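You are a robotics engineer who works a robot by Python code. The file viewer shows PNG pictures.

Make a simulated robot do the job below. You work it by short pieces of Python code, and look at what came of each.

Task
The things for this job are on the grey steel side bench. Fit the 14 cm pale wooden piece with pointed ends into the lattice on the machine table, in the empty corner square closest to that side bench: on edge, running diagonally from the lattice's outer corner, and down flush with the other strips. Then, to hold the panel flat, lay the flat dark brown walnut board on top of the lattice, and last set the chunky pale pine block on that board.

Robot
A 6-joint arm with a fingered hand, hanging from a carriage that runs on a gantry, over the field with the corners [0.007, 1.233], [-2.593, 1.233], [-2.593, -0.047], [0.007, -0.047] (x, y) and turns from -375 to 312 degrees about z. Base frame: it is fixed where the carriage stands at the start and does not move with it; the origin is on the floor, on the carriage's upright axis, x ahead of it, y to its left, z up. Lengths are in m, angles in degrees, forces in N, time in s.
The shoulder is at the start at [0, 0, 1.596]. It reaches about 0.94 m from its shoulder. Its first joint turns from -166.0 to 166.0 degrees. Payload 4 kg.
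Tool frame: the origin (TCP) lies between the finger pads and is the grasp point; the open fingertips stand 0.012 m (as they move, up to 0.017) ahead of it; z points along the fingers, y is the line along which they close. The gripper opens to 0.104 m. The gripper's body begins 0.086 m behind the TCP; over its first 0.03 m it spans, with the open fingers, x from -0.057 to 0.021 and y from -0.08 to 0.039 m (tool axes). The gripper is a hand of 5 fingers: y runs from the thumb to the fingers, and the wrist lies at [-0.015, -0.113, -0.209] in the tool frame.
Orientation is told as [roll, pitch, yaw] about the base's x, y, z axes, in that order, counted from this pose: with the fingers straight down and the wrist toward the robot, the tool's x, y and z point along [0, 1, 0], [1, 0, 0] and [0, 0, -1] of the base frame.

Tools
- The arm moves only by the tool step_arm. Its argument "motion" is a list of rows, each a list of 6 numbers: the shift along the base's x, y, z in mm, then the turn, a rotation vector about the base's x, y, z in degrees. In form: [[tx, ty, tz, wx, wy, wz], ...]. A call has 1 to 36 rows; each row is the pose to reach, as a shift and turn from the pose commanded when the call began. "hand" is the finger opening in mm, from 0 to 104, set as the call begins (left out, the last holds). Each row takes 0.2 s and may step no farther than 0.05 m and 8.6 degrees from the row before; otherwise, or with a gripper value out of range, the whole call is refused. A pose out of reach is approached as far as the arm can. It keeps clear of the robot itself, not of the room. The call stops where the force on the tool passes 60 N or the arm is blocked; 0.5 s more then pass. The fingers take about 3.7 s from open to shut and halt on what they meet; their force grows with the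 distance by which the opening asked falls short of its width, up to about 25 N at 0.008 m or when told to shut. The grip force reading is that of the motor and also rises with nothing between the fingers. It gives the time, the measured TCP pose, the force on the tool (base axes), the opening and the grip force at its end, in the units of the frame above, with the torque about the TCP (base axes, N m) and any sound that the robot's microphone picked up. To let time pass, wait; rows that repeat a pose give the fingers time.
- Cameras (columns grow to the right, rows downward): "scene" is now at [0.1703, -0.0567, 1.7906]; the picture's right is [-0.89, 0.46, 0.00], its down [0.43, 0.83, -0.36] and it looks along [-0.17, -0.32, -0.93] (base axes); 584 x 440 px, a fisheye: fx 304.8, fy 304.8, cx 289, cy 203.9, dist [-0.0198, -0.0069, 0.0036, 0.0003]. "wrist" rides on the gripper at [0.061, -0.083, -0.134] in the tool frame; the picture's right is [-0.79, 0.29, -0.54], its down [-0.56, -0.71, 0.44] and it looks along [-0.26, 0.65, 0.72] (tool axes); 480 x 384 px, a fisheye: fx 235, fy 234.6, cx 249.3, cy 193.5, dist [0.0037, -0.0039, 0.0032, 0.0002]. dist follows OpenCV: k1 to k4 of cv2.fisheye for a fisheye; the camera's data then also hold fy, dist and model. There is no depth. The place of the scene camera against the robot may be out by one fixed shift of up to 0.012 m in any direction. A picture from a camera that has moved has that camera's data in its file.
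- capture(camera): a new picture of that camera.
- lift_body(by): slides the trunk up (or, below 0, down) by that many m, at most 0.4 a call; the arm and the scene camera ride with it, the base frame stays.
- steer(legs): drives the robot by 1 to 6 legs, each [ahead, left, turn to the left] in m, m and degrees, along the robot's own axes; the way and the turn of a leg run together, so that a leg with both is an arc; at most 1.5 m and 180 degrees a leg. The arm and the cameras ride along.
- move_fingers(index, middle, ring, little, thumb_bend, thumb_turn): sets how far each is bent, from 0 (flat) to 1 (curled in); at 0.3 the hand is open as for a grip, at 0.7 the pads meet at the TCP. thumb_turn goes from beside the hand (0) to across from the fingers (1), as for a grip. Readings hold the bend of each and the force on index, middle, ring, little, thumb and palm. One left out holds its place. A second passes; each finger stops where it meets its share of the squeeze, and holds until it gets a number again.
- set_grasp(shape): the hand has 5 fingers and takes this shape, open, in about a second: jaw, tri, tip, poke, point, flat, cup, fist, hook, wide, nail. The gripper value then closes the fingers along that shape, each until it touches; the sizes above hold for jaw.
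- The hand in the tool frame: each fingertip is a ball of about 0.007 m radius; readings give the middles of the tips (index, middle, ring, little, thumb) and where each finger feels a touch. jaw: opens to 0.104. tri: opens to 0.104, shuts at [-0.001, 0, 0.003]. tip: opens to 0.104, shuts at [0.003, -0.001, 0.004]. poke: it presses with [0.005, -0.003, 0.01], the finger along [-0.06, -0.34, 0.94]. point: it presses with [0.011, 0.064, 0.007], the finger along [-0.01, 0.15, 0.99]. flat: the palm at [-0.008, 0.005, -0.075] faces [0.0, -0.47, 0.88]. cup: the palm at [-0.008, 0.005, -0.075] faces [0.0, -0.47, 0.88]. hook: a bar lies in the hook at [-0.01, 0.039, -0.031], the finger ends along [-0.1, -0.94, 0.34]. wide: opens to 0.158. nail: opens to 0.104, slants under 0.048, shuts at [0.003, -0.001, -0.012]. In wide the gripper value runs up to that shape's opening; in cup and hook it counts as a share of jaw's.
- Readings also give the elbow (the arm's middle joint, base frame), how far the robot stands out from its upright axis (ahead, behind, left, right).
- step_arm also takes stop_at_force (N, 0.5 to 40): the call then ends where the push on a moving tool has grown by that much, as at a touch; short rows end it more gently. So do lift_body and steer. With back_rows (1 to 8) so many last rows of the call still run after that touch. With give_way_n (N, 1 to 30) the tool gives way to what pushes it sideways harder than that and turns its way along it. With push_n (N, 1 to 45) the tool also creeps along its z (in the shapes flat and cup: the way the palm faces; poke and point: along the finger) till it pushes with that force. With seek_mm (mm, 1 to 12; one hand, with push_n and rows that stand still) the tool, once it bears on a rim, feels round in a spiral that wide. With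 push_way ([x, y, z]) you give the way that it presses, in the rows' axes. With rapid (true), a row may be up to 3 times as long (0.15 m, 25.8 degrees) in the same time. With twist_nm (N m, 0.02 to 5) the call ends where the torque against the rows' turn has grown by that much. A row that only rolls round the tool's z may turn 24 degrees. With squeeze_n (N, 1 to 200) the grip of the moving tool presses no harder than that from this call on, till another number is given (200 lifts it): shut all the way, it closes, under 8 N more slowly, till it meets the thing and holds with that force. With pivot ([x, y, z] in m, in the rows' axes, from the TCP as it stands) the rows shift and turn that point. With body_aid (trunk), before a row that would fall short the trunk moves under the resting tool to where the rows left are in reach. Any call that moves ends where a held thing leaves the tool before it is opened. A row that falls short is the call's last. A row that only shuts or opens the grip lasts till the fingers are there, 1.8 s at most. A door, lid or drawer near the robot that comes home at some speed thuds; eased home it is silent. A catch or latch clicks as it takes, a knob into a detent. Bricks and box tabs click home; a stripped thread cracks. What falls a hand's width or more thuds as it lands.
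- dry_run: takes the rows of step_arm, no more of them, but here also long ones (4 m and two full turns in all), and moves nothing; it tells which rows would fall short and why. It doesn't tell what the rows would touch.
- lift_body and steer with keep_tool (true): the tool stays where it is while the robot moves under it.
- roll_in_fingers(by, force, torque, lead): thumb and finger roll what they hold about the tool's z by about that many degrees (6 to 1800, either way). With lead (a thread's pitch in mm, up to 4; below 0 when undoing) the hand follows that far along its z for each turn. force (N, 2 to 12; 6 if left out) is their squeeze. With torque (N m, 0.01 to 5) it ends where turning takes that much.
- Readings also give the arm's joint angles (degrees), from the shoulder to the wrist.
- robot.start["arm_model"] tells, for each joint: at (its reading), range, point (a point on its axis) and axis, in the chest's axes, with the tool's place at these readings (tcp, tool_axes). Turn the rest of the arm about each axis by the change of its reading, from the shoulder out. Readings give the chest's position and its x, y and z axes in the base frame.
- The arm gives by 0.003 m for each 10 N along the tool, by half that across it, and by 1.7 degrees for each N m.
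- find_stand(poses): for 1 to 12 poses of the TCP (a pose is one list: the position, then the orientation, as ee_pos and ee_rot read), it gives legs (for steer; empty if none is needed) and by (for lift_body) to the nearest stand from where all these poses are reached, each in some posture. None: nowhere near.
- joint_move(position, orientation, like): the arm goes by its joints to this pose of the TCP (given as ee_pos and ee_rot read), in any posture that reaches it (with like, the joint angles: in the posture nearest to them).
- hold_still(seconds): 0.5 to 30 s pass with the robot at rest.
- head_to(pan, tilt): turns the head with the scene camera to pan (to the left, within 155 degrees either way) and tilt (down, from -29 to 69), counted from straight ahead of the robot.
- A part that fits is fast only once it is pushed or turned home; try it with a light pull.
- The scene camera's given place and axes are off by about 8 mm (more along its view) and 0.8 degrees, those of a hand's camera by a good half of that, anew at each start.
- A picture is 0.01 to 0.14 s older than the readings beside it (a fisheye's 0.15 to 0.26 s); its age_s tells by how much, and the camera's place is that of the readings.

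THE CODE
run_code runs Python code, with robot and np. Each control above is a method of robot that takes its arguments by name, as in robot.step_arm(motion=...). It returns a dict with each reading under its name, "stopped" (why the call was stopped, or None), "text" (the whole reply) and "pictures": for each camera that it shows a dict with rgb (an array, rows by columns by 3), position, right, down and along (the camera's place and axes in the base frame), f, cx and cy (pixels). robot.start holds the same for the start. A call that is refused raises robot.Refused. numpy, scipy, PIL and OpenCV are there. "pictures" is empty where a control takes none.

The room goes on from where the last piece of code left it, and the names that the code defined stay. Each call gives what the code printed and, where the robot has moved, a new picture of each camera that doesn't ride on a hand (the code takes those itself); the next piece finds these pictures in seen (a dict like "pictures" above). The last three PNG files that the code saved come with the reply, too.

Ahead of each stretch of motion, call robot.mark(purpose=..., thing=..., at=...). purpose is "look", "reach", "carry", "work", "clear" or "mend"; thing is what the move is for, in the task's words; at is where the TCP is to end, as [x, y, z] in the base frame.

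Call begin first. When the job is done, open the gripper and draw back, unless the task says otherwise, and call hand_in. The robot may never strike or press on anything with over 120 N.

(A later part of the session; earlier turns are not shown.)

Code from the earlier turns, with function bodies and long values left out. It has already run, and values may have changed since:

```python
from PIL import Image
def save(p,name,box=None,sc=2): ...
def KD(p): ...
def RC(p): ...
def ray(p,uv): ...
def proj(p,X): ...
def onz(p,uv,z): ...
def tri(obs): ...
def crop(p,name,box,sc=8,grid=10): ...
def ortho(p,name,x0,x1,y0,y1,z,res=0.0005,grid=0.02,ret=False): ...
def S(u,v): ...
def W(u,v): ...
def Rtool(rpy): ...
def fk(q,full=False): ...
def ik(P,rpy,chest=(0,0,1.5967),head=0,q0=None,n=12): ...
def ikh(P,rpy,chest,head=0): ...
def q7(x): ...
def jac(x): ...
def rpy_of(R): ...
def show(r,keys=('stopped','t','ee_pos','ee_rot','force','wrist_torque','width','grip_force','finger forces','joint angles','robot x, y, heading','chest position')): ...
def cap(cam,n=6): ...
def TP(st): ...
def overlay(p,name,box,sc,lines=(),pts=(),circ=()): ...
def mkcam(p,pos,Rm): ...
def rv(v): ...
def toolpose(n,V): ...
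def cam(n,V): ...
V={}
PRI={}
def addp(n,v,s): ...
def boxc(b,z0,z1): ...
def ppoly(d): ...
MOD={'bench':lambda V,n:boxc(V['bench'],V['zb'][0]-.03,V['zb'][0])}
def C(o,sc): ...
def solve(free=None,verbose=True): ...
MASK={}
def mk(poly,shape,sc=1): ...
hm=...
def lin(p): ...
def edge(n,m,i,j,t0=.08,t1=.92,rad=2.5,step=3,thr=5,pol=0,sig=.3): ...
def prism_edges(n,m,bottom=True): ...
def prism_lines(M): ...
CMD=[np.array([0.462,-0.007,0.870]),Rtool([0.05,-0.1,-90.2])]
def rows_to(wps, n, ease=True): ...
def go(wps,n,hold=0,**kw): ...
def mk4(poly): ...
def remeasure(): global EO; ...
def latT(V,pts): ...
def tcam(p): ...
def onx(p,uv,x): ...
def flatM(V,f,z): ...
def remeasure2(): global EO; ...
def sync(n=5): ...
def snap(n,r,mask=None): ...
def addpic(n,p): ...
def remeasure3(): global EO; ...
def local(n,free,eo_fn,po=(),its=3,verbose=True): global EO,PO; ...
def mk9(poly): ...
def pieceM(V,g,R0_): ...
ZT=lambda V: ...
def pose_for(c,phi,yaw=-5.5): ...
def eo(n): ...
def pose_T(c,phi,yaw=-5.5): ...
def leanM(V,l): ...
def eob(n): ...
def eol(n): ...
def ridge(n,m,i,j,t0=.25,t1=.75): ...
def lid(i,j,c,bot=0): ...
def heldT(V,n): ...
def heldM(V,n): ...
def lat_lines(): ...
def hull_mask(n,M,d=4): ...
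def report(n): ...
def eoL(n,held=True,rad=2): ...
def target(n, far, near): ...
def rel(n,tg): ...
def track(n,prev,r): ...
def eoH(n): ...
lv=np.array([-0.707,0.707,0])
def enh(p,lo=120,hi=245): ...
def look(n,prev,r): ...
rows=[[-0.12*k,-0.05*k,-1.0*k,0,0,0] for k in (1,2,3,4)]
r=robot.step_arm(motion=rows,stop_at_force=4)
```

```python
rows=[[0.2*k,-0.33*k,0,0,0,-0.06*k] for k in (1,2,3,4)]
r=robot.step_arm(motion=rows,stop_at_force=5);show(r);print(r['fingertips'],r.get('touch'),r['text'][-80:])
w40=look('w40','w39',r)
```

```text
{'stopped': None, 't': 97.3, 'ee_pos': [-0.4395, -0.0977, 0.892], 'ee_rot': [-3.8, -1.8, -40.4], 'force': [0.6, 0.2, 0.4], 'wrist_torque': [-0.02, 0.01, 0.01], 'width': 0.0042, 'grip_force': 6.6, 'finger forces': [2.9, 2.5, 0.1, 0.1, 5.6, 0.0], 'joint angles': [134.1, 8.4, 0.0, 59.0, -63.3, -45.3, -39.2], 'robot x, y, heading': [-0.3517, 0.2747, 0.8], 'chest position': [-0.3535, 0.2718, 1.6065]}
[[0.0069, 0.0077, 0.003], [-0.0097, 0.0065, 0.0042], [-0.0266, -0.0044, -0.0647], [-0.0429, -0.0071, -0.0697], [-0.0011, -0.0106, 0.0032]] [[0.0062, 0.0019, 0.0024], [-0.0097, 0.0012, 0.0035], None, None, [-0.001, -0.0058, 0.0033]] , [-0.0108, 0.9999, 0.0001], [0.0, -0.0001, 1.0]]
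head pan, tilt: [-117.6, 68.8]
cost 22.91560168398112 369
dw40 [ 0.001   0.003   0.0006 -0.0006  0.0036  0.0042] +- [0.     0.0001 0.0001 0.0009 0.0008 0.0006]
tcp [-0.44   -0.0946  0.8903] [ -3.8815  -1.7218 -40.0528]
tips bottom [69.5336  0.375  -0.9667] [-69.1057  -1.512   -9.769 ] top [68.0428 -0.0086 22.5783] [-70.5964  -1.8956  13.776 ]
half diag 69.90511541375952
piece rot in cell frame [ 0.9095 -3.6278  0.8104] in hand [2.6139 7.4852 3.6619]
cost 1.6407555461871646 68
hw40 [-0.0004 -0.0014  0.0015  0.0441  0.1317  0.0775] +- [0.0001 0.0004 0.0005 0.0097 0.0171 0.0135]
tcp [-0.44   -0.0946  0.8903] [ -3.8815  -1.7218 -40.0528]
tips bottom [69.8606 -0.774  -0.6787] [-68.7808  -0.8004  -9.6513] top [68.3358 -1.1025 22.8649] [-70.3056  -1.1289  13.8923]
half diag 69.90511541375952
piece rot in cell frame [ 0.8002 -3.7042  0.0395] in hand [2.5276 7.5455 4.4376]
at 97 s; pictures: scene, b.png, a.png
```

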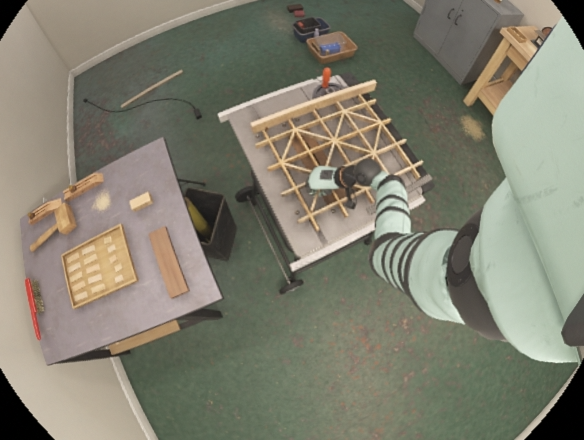

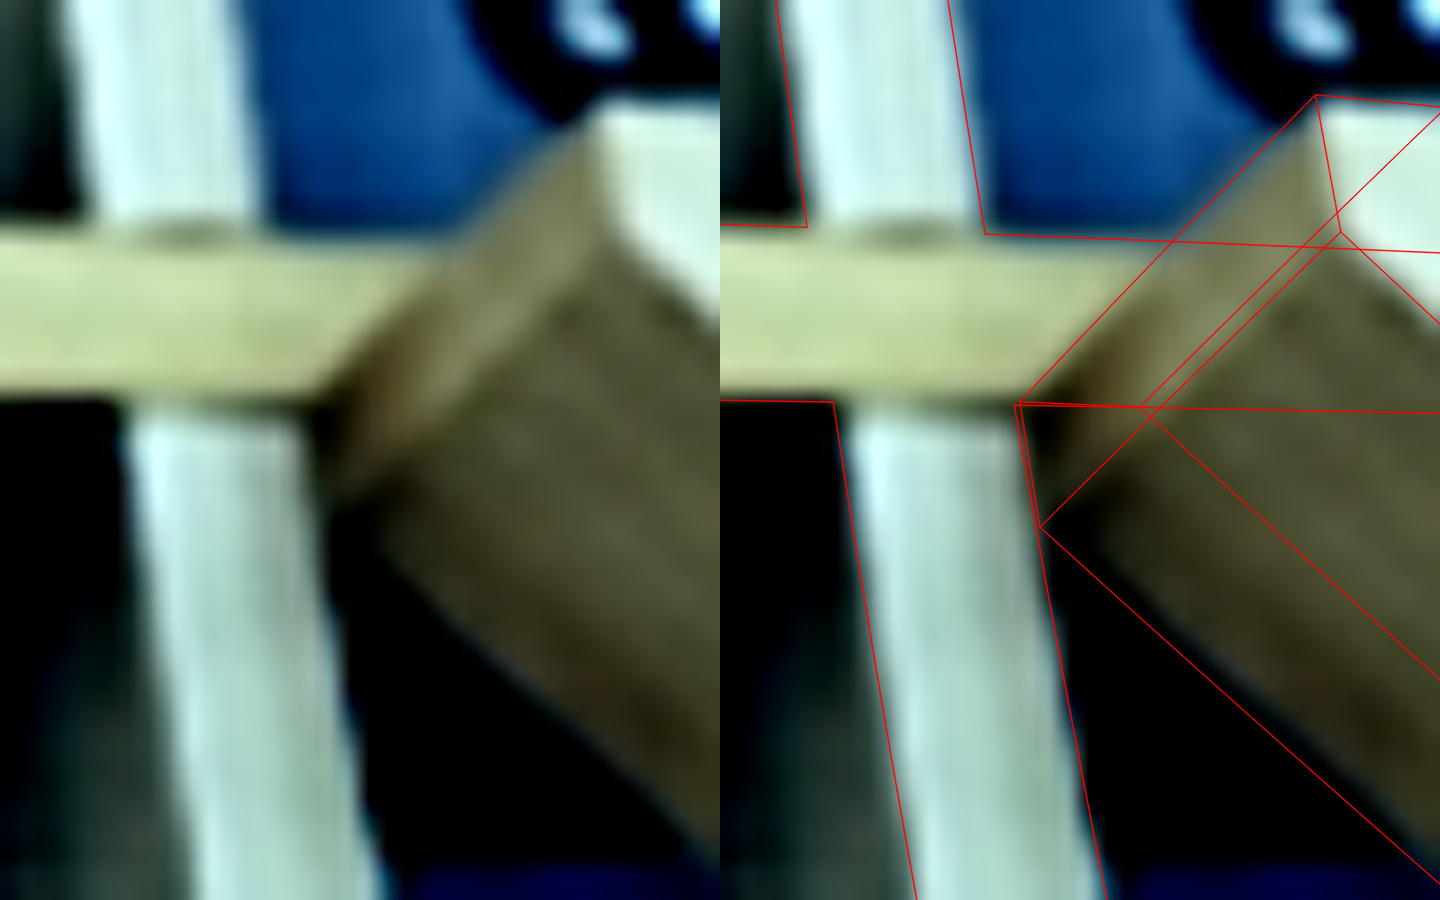

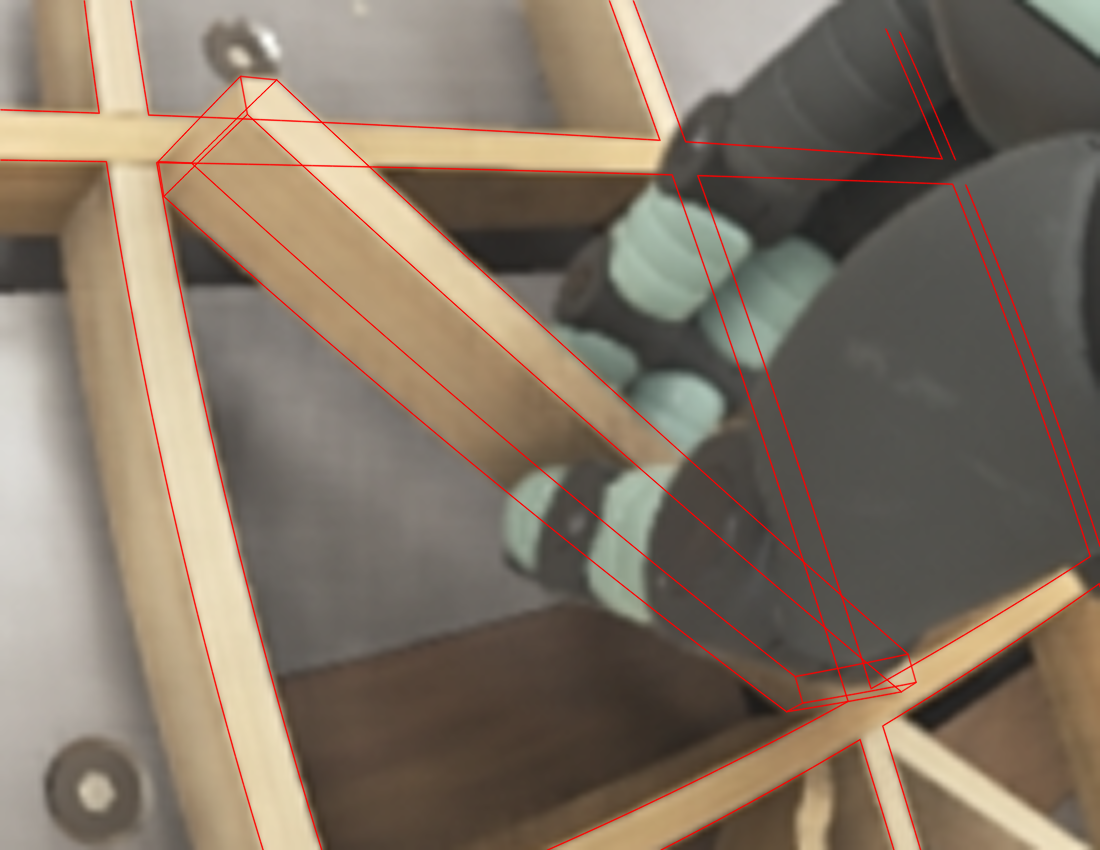

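```python
rows=[[-0.3,-0.15,-0.7,*(lv*0.3)],[-0.5,-0.2,-1.5,*(lv*0.6)],[-0.6,-0.2,-2.4,*(lv*0.9)],[-0.65,-0.2,-3.3,*(lv*1.2)]]
r=robot.step_arm(motion=[list(map(float,x)) for x in rows],stop_at_force=5);show(r);print(r['fingertips'],r.get('touch'),r['text'][-80:])
w41=look('w41','w40',r)
```

```text
{'stopped': None, 't': 98.5, 'ee_pos': [-0.4417, -0.0965, 0.8887], 'ee_rot': [-5.2, -1.8, -40.2], 'force': [0.0, -0.1, -0.4], 'wrist_torque': [-0.02, -0.01, 0.01], 'width': 0.0043, 'grip_force': 6.3, 'finger forces': [3.0, 2.6, 0.0, 0.0, 5.3, 0.0], 'joint angles': [133.8, 7.4, 0.0, 59.9, -61.8, -44.5, -41.0], 'robot x, y, heading': [-0.3517, 0.2747, 0.8], 'chest position': [-0.3536, 0.2718, 1.6065]}
[[0.0069, 0.0077, 0.003], [-0.0097, 0.0065, 0.0042], [-0.0266, -0.0044, -0.0647], [-0.0429, -0.0071, -0.0697], [0.0002, -0.0114, 0.0029]] [[0.0068, 0.0016, 0.0028], [-0.0107, 0.0008, 0.0027], None, None, [-0.0008, -0.0051, 0.0025]] 8, 0.0], [-0.0108, 0.9999, 0.0], [0.0, 0.0, 1.0]]
head pan, tilt: [-117.6, 68.8]
cost 24.39509393065851 370
dw41 [ 0.0017  0.0034 -0.0017  0.0008 -0.0015  0.0058] +- [0.     0.0001 0.0001 0.0009 0.0008 0.0005]
tcp [-0.44   -0.0943  0.8875] [ -5.1343  -1.7688 -39.9844]
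tips bottom [69.8796 -0.5613 -5.0168] [-68.9176  -0.6937 -10.9771] top [68.8669 -0.8317 18.5568] [-69.9303  -0.9641  12.5965]
half diag 69.90511541375952
piece rot in cell frame [ 0.6557 -2.4594  0.0657] in hand [2.5276 7.5455 4.4376]
cost 1.8331239880764336 68
hw41 [-0.0004 -0.0015  0.0014  0.0342  0.1293  0.0719] +- [0.0001 0.0004 0.0005 0.0097 0.0179 0.0138]
tcp [-0.44   -0.0943  0.8875] [ -5.1343  -1.7688 -39.9844]
tips bottom [69.8636 -0.1792 -5.1168] [-68.9427  -1.1604 -10.7806] top [68.9012 -0.2224 18.4604] [-69.9051  -1.2036  12.7966]
half diag 69.90511541375952
piece rot in cell frame [ 0.097  -2.337   0.4038] in hand [1.9591 7.4066 4.1222]
at 98 s; pictures: scene, b.png, a.png
```

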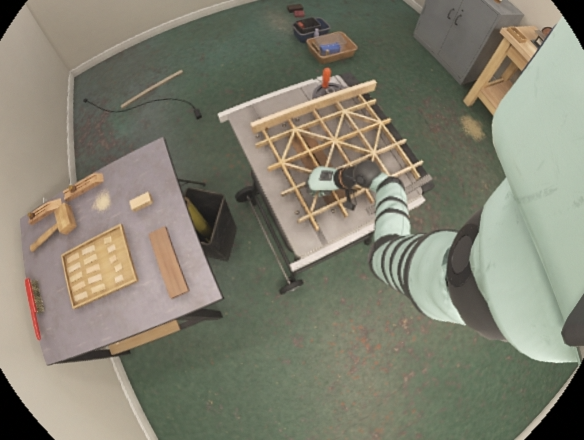

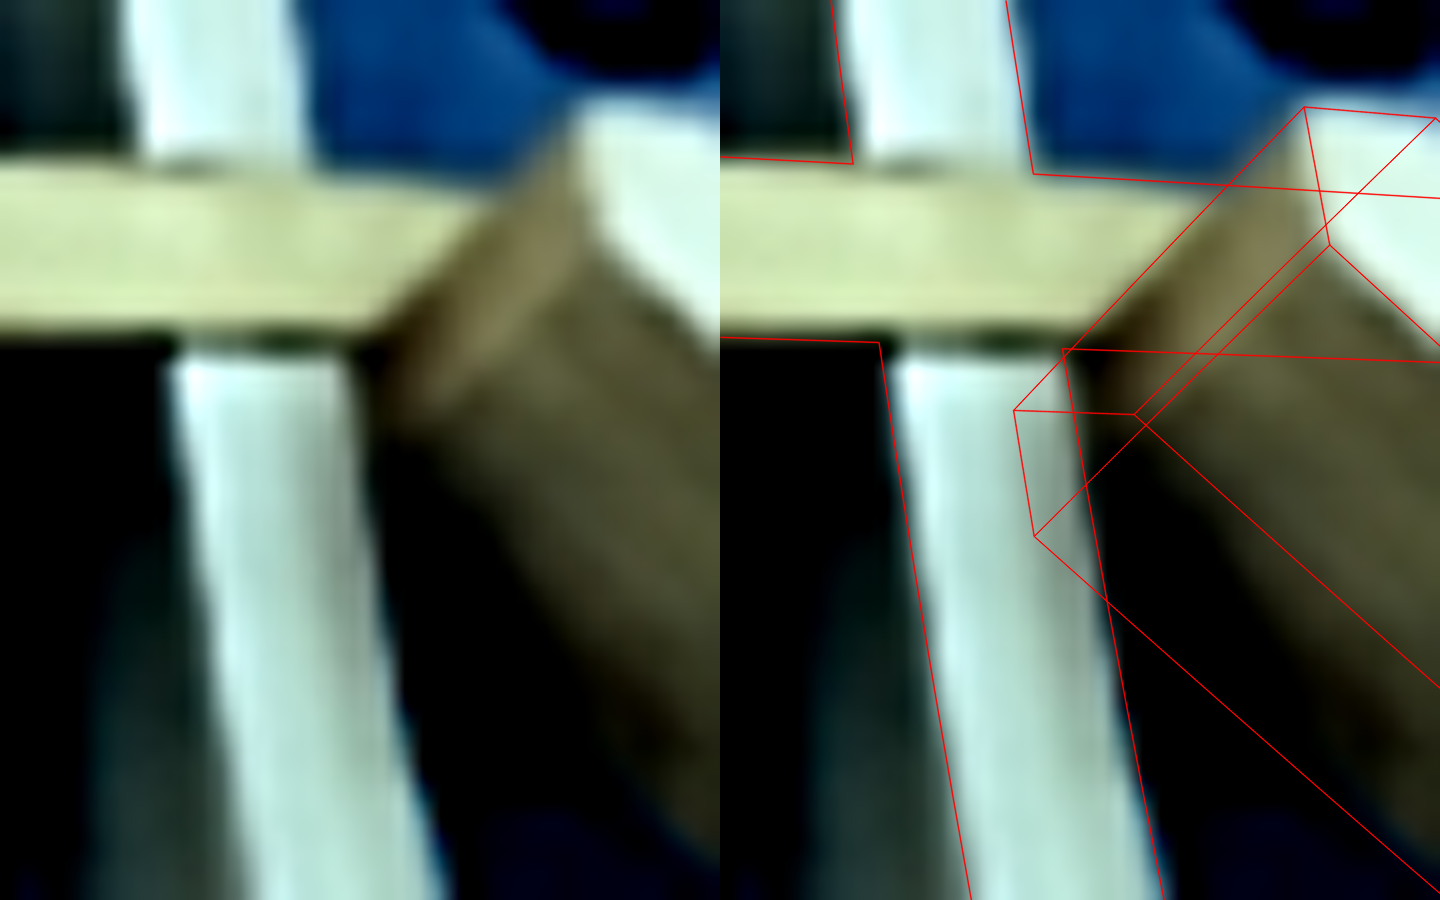

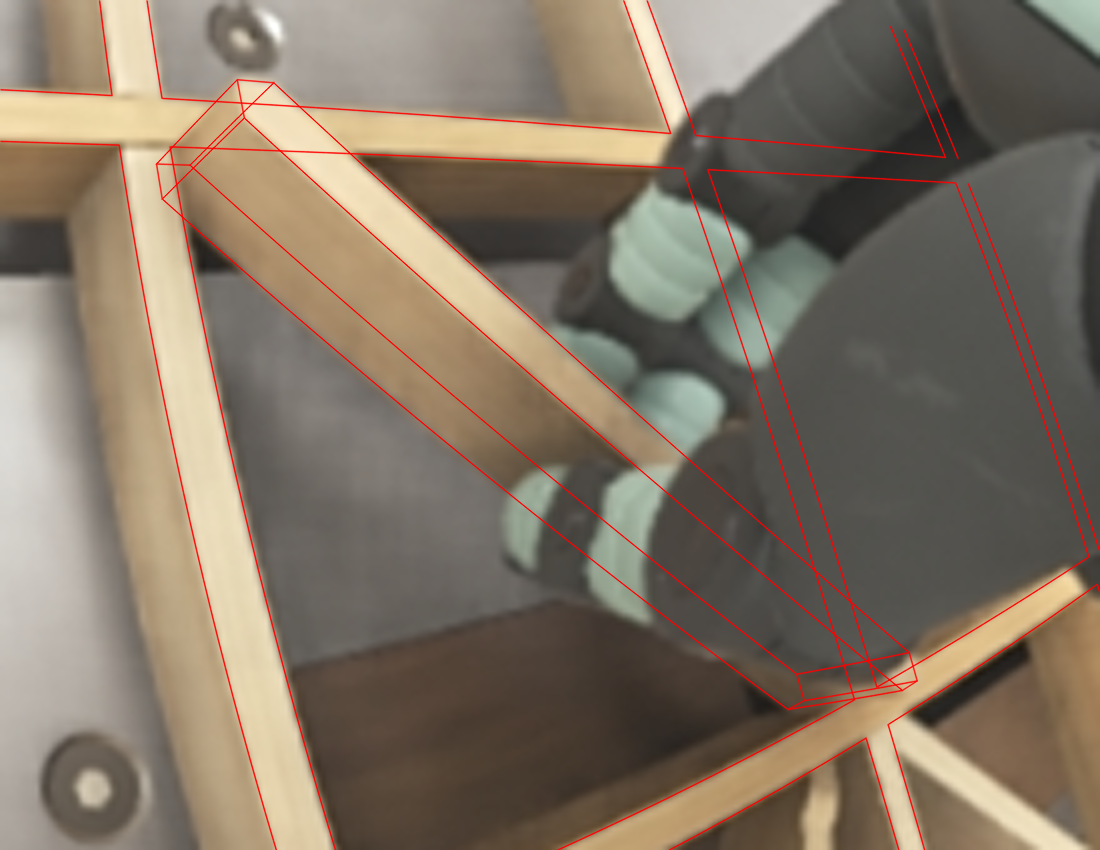

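```python
rows=[[0,0.02*z,-z,*(lv*min(1.0,z/10))] for z in (3,6.5,10,13,15,16.3,17.3,18.3,19.3)]
r=robot.step_arm(motion=[list(map(float,x)) for x in rows],stop_at_force=5);print(r['text'])
w42=track('w42','w41',r);report('w42')
def seated(z=0):
    cen=latT(V,[[-V['lat'][4]/2,-V['lat'][5]/2,0]])[0];return ppoly(V['pdim'])@rv([0,0,V['lat'][3]+np.pi/4]).T+cen+[0,0,z-V['pdim'][2]]
overlay(cam('w42',V),'a.png',(140,130,360,320),5,lines=lat_lines()+prism_lines(seated()));
crop(w42,'b.png',(140,130,360,320),5)
```

```text
t: 100.7
ee_pos: [-0.443, -0.0975, 0.8737]
ee_rot: [-6.3, -1.9, -40.7]
force: [1.1, 0.8, 1.9]
wrist_torque: [0.02, -0.01, 0.04]
width: 0.0043
grip_force: 6.0
shape: tri
bend: [0.7, 0.7, 1.0, 1.0, 0.68, 1.0]
finger forces: [2.8, 2.7, 0.0, 0.1, 5.6, 0.0]
fingertips: [[0.0069, 0.0077, 0.003], [-0.0097, 0.0065, 0.0042], [-0.0266, -0.0044, -0.0647], [-0.0429, -0.0071, -0.0697], [0.0002, -0.0114, 0.0029]]
touch: [[0.0063, 0.002, 0.0032], [-0.0101, 0.0015, 0.0029], -, -, [0.0003, -0.0051, 0.004]]
joint angles: [133.6, 7.6, 0.0, 56.2, -58.0, -41.9, -45.9]
elbow: [-0.4116, 0.2087, 1.2358]
joints allow a turn about the tool's z of: [240.0, -70.0]
trunk travel left (down, up): [-0.557, 0.041]
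robot x, y, heading: [-0.3517, 0.2747, 0.8]
stands out: [0.266, 0.258, 0.1, 0.422]
chest position: [-0.3536, 0.2717, 1.6065]
chest axes: [[0.9999, 0.0108, 0.0], [-0.0108, 0.9999, 0.0], [0.0, 0.0, 1.0]]
head pan, tilt: [-117.6, 68.8]
stopped in row 9: the force on the tool changed by as much as was asked; the commanded pose now lies on the row's line, as far along as the tool got
cost 21.351388032943344 375
dw42 [ 0.0027  0.0045 -0.0021 -0.0002  0.0015  0.0033] +- [0.     0.0001 0.0001 0.0008 0.0007 0.0006]
tcp [-0.44   -0.0945  0.8712] [ -6.3296  -1.833  -40.3963]
tips bottom [ 69.5517  -0.8622 -22.7998] [-69.3489  -0.754  -25.5883] top [69.0777 -0.8369  0.7912] [-69.8228  -0.7287  -1.9974]
half diag 69.90511541375952
piece rot in cell frame [-0.063  -1.1505 -0.0434] in hand [1.9591 7.4066 4.1222]
at 101 s; pictures: scene, a.png, b.png
```

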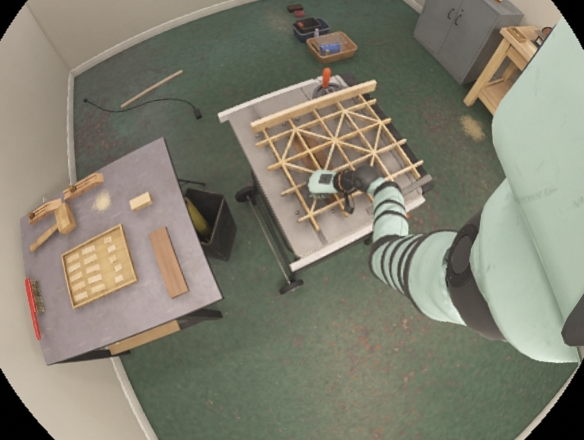

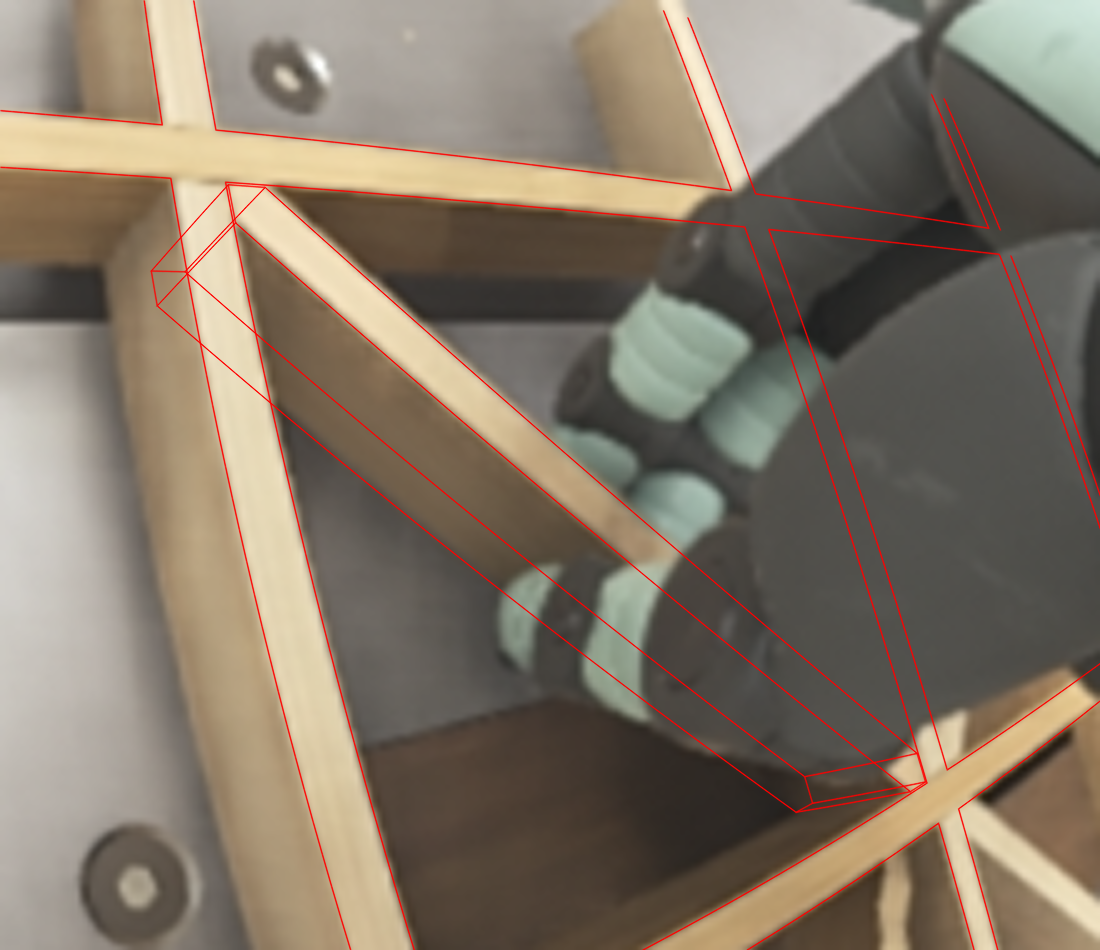

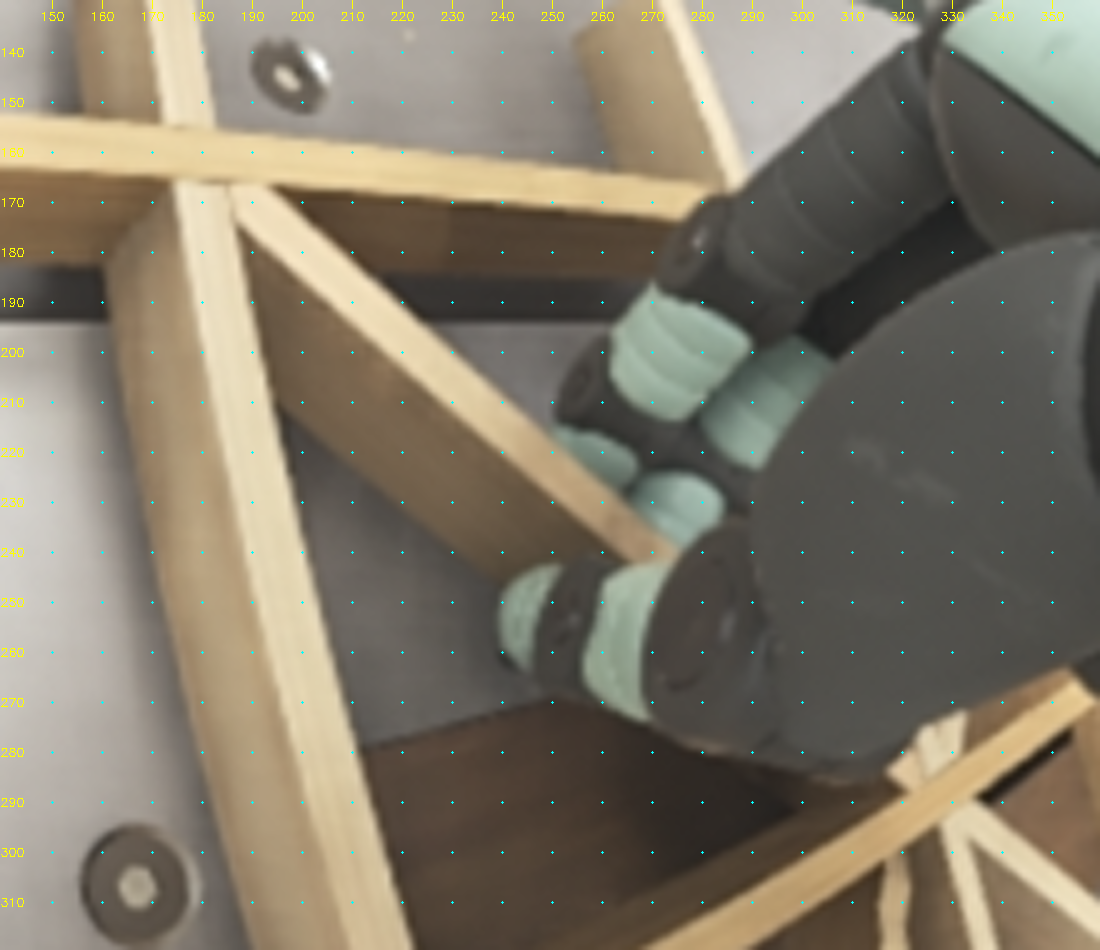

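```python
robot.mark(purpose='clear',thing='pale wooden piece with pointed ends',at=[-0.44,-0.095,0.94])
r=robot.step_arm(motion=[[0]*6],hand=22);show(r)
sync();CMD[0]=np.array([-0.4425,-0.0975,0.8735])
r=go([([-0.4425,-0.0975,0.90],rpy_of(CMD[1])),([-0.43,-0.093,0.94],[0,0,-40])],6)
w43=snap('w43',r,MASK['w4']);PRI['dw43']=(np.zeros(6),np.array([.003]*3+[.002]*3))
save(w43,'a.png',sc=3)
for c in [(-0.2,0.1),(-0.22,0.12),(-0.25,0.08)]:
    print(c)
    for cz in(1.48,1.44,1.40): print('  pick',cz,[ikh((0.127,-0.13,z),(0,0,0),c+(cz,)) for z in(0.773,0.84)],[ikh((0.163,-0.407,z),(0,0,-90),c+(cz,)) for z in(0.778,0.84)])
    for cz in(1.6,1.56,1.52): print('  place',cz,[ikh((-0.595,-0.2,z),(0,0,-90),c+(cz,)) for z in(0.895,0.96)])
```

```text
{'stopped': None, 't': 102.4, 'ee_pos': [-0.4432, -0.0975, 0.8735], 'ee_rot': [-6.3, -1.9, -40.7], 'force': [-0.6, 0.5, 1.2], 'wrist_torque': [0.01, 0.03, 0.0], 'width': 0.0255, 'grip_force': 0.0, 'finger forces': [0.0, 0.0, 0.1, 0.1, 1.0, 0.0], 'joint angles': [133.6, 7.7, 0.0, 56.2, -57.9, -41.9, -46.0], 'robot x, y, heading': [-0.3517, 0.2748, 0.8], 'chest position': [-0.3536, 0.2718, 1.6065]}
{'stopped': None, 't': 104.2, 'ee_pos': [-0.4308, -0.0944, 0.9403], 'ee_rot': [0.2, 0.1, -39.7], 'force': [0.3, 0.7, -1.0], 'wrist_torque': [0.02, -0.03, 0.01], 'width': 0.0225, 'grip_force': 0.0, 'finger forces': [0.0, 0.0, 0.0, 0.1, 0.0, 0.1], 'joint angles': [132.9, 8.6, 0.0, 69.4, -77.2, -52.1, -19.5], 'robot x, y, heading': [-0.3517, 0.2748, 0.8], 'chest position': [-0.3537, 0.2716, 1.6065]}
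(-0.2, 0.1)
  pick 1.48 [[[59, 1, 73, -44, -42, -19]], [[61, -1, 87, -57, -51, -5]]] [[], [[44, 35, 35, 33, -37, 18]]]
  pick 1.44 [[[60, -1, 82, -51, -48, -11]], [[62, 0, 94, -68, -55, 7]]] [[[44, 40, 20, 29, -29, 24]], [[43, 31, 49, 39, -46, 10]]]
  pick 1.4 [[[61, -1, 90, -60, -53, -1]], [[63, 3, 100, -81, -57, 22]]] [[[44, 33, 42, 36, -42, 15]], [[42, 31, 58, 46, -52, 2]]]
  place 1.6 [[[163, 27, 35, -47, -38, -36]], [[164, 22, 56, -61, -48, -18]]]
  place 1.56 [[[164, 23, 50, -55, -45, -24]], []]
  place 1.52 [[[164, 22, 59, -64, -50, -13]], []]
(-0.22, 0.12)
  pick 1.48 [[[57, 5, 67, -43, -42, -20]], [[59, 3, 83, -55, -51, -5]]] [[], []]
  pick 1.44 [[[58, 4, 77, -49, -47, -12]], [[60, 4, 90, -65, -55, 6]]] [[], [[44, 39, 36, 35, -41, 15]]]
  pick 1.4 [[[59, 4, 85, -58, -52, -2]], [[61, 7, 96, -77, -57, 20]]] [[[44, 42, 24, 31, -34, 21]], [[43, 36, 48, 42, -49, 7]]]
  place 1.6 [[[159, 24, 40, -46, -38, -32]], [[161, 20, 60, -59, -48, -15]]]
  place 1.56 [[[160, 20, 54, -54, -45, -22]], [[162, 20, 68, -68, -52, -4]]]
  place 1.52 [[[161, 20, 63, -62, -50, -11]], [[162, 21, 74, -79, -54, 8]]]
(-0.25, 0.08)
  pick 1.48 [[[48, 3, 70, -36, -41, -16]], [[50, 1, 85, -47, -51, -4]]] [[], []]
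  pick 1.44 [[[49, 2, 80, -42, -47, -10]], [[51, 2, 92, -56, -56, 6]]] [[], [[38, 37, 38, 40, -43, 16]]]
  pick 1.4 [[[50, 1, 88, -49, -52, -1]], [[53, 4, 98, -69, -59, 19]]] [[[38, 40, 28, 36, -37, 21]], [[37, 36, 49, 47, -49, 7]]]
  place 1.6 [[[164, 15, 54, -53, -43, -29]], []]
  place 1.56 [[], []]
  place 1.52 [[], []]
at 104 s; pictures: scene, a.png
```

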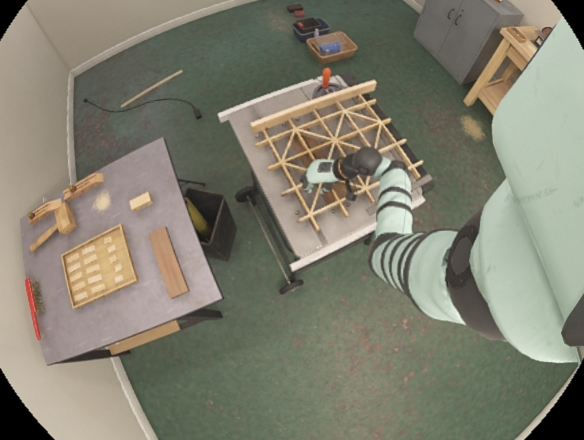

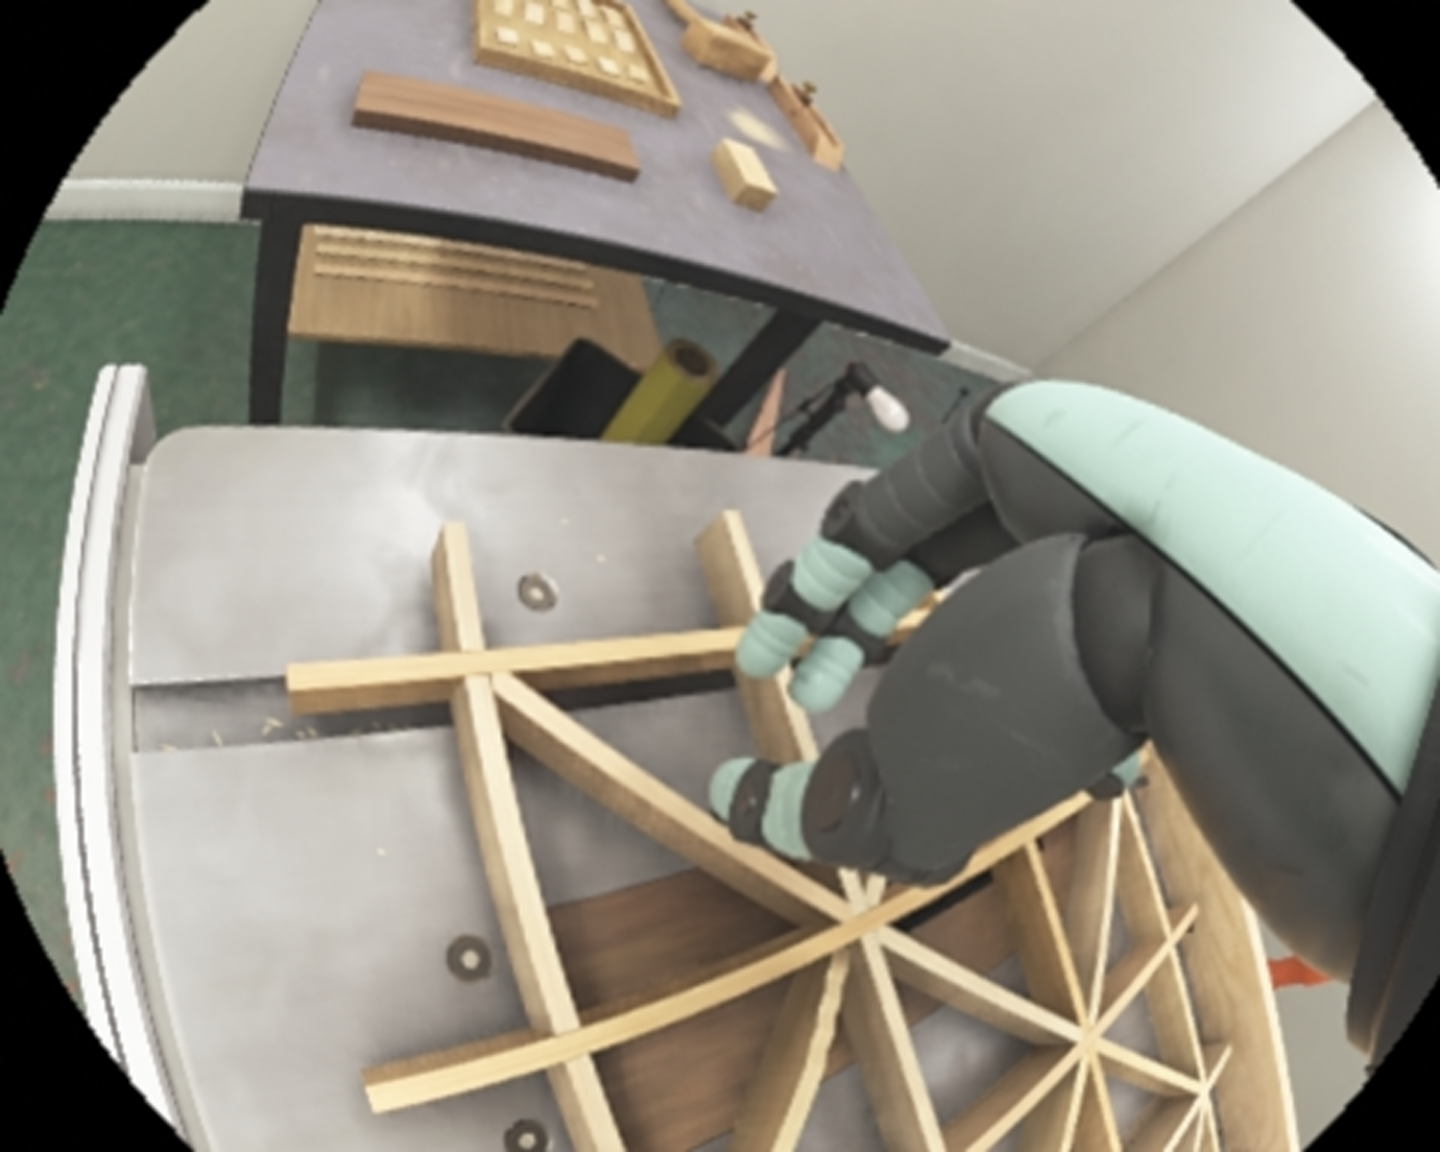

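```python
c=(-0.3537,0.2716)
for cz in(1.41,1.39,1.37): print(cz,[ikh((0.1266,-0.132,z),(0,0,0),c+(cz,)) for z in(0.774,0.81)])
for cz in(1.6,1.57): print(cz,[ikh((-0.596,-0.2,z),(0,0,-90),c+(cz,)) for z in(0.895,0.96)])
robot.mark(purpose='reach',thing='flat dark brown walnut board',at=[0.1266,-0.132,0.775])
wp=[([-0.2,-0.125,0.975],[0,0,-28]),([0.1266,-0.132,1.03],[0,0,0])]
d=robot.dry_run(motion=rows_to(wp,16))['text'];print(d)
if d.startswith('every row'):
    r=go(wp,16,hand=104)
    r=robot.set_grasp(shape='jaw');show(r)
    r=robot.lift_body(by=-0.22);show(r);print(r['fingertips'])
    w44=snap('w44',r,hm);PRI['dw44']=(np.zeros(6),np.array([.003]*3+[.002]*3))
    overlay(cam('w44',V),'a.png',(0,0,480,384),3,lines=prism_lines(MOD['board'](V,0)));
```

```text
1.41 [[], [[54, 41, 30, -39, -40, -20]]]
1.39 [[[54, 45, 20, -36, -35, -25]], [[54, 39, 38, -43, -45, -15]]]
1.37 [[[54, 41, 32, -40, -41, -19]], [[55, 38, 43, -47, -48, -10]]]
1.6 [[[131, 20, 48, -28, -34, -17]], [[132, 16, 67, -36, -47, -8]]]
1.57 [[[131, 17, 58, -31, -41, -13]], [[132, 15, 73, -41, -52, -2]]]
every row is in reach
fingertips at the last pose, as now bent (base frame): [[0.145, -0.125, 1.026], [0.145, -0.142, 1.026], [0.12, -0.158, 1.085], [0.119, -0.174, 1.092], [0.108, -0.132, 1.027]]
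{'stopped': None, 't': 107.9, 'ee_pos': [0.1277, -0.1316, 1.0307], 'ee_rot': [0.0, 0.2, 0.2], 'force': [-0.6, -0.1, -0.3], 'wrist_torque': [0.02, -0.02, 0.0], 'width': 0.1037, 'grip_force': 0.2, 'finger forces': [0.0, 0.1, 0.0, 0.0, 0.0, 0.1], 'joint angles': [54.9, 39.1, 0.0, 39.2, -44.0, -45.7, -13.7], 'robot x, y, heading': [-0.3517, 0.2748, 0.8], 'chest position': [-0.3537, 0.2718, 1.6065]}
{'stopped': None, 't': 108.8, 'ee_pos': [0.1276, -0.1317, 1.0307], 'ee_rot': [0.0, 0.2, 0.2], 'force': [0.0, -0.2, -1.0], 'wrist_torque': [-0.02, 0.0, 0.0], 'width': 0.1037, 'grip_force': 0.0, 'finger forces': [0.0, 0.0, 0.0, 0.0, 0.0, 0.1], 'joint angles': [54.9, 39.0, 0.0, 39.3, -44.1, -45.6, -13.7], 'robot x, y, heading': [-0.3517, 0.2747, 0.8], 'chest position': [-0.3536, 0.2717, 1.6065]}
{'stopped': None, 't': 112.1, 'ee_pos': [0.127, -0.1321, 0.8114], 'ee_rot': [0.0, 0.1, 0.2], 'force': [-0.1, -0.5, 0.3], 'wrist_torque': [0.0, 0.01, 0.01], 'width': 0.1037, 'grip_force': 0.1, 'finger forces': [0.1, 0.0, 0.0, 0.0, 0.0, 0.0], 'joint angles': [54.9, 39.2, 0.0, 39.1, -44.1, -45.6, -13.7], 'robot x, y, heading': [-0.3517, 0.2747, 0.8], 'chest position': [-0.3519, 0.2717, 1.387]}
[[0.0104, 0.0584, 0.0041], [-0.0098, 0.0587, 0.0039], [-0.031, 0.0591, 0.0003], [-0.0538, 0.053, -0.0169], [-0.0005, -0.0592, 0.0016]]
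at 112 s; pictures: scene, a.png
```

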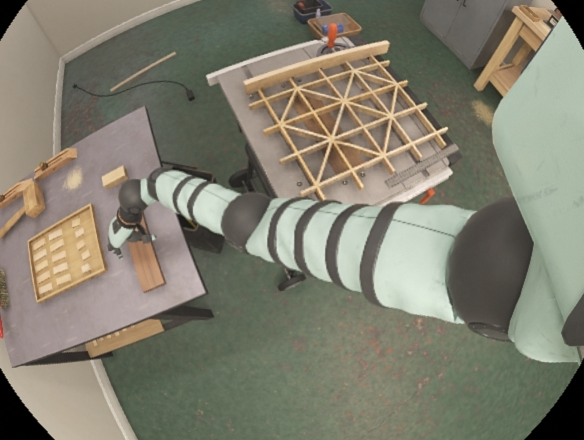

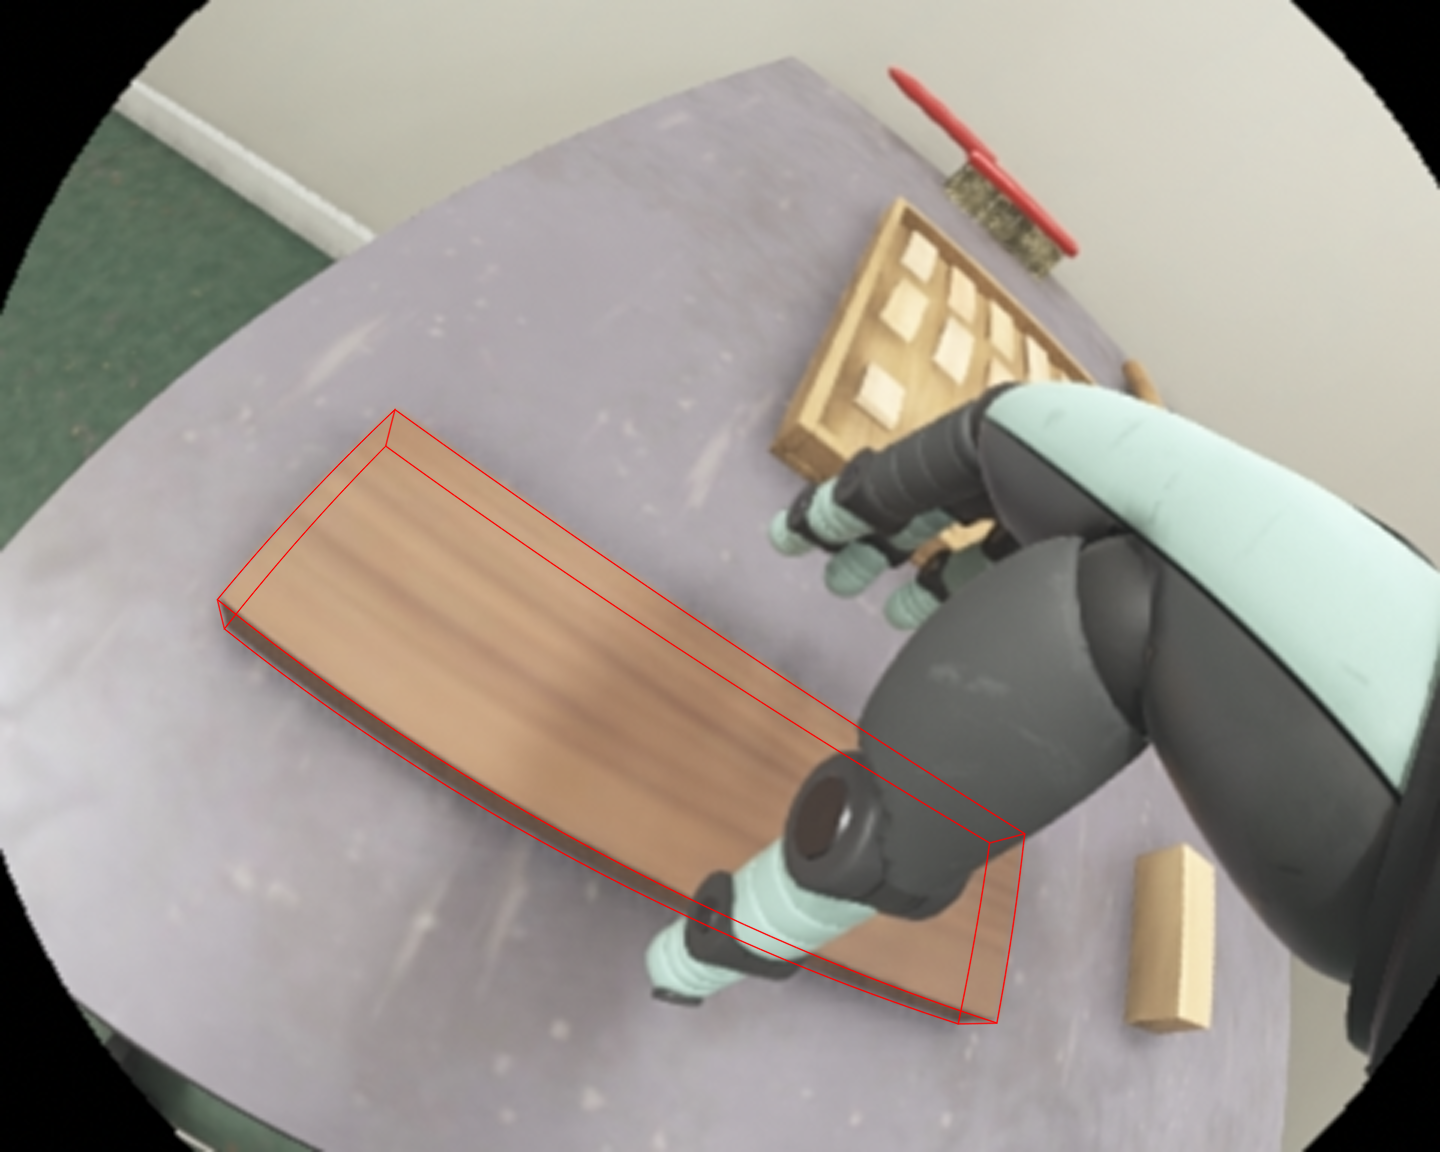

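```python
local('w44',['dw44'],lambda:prism_edges('w44','board',False)+prism_edges('w44','bench',False))
CMD[0],CMD[1]=toolpose('w44',V)
r=go([([0.1268,-0.132,0.7728],[0,0,0.3])],6,stop_at_force=4)
r=robot.step_arm(motion=[[0]*6],hand=0,squeeze_n=20);show(r);print(r['fingertips'],r.get('touch'))
w45=snap('w45',r,hm)
overlay(cam('w45',V),'a.png',(0,0,480,384),3,lines=prism_lines(MOD['board'](V,0)));
```

```text
cost 5.648561818723862 307
dw44 [-0.0005 -0.0001 -0.0001 -0.      0.0011  0.0004] +- [0.0001 0.0002 0.0002 0.0008 0.0008 0.001 ]
{'stopped': None, 't': 114.0, 'ee_pos': [0.1279, -0.1315, 0.7723], 'ee_rot': [-0.1, 0.1, 0.2], 'force': [0.1, -0.4, -1.0], 'wrist_torque': [-0.01, 0.01, -0.01], 'width': 0.1037, 'grip_force': 0.1, 'finger forces': [0.1, 0.0, 0.0, 0.0, 0.0, 0.0], 'joint angles': [54.1, 44.8, 0.0, 20.5, -36.2, -35.3, -24.5], 'robot x, y, heading': [-0.3517, 0.2747, 0.8], 'chest position': [-0.3519, 0.2717, 1.3871]}
{'stopped': None, 't': 116.2, 'ee_pos': [0.1283, -0.1336, 0.7724], 'ee_rot': [-0.1, 0.2, 0.2], 'force': [0.4, -0.8, 0.1], 'wrist_torque': [0.01, 0.13, 0.02], 'width': 0.0691, 'grip_force': 19.9, 'finger forces': [10.1, 5.7, 2.7, 0.0, 18.9, 0.1], 'joint angles': [54.1, 44.7, 0.0, 20.6, -36.2, -35.5, -24.5], 'robot x, y, heading': [-0.3517, 0.2747, 0.8], 'chest position': [-0.352, 0.2718, 1.3871]}
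[[0.0088, 0.0419, 0.0045], [-0.0102, 0.0426, 0.0038], [-0.029, 0.042, 0.0001], [-0.051, 0.0358, -0.0121], [0.0002, -0.043, 0.0029]] [[0.009, 0.0373, 0.0039], [-0.0103, 0.0372, 0.0044], [-0.0298, 0.0373, -0.001], None, [0.0008, -0.0385, 0.0032]]
at 116 s; pictures: scene, a.png
```

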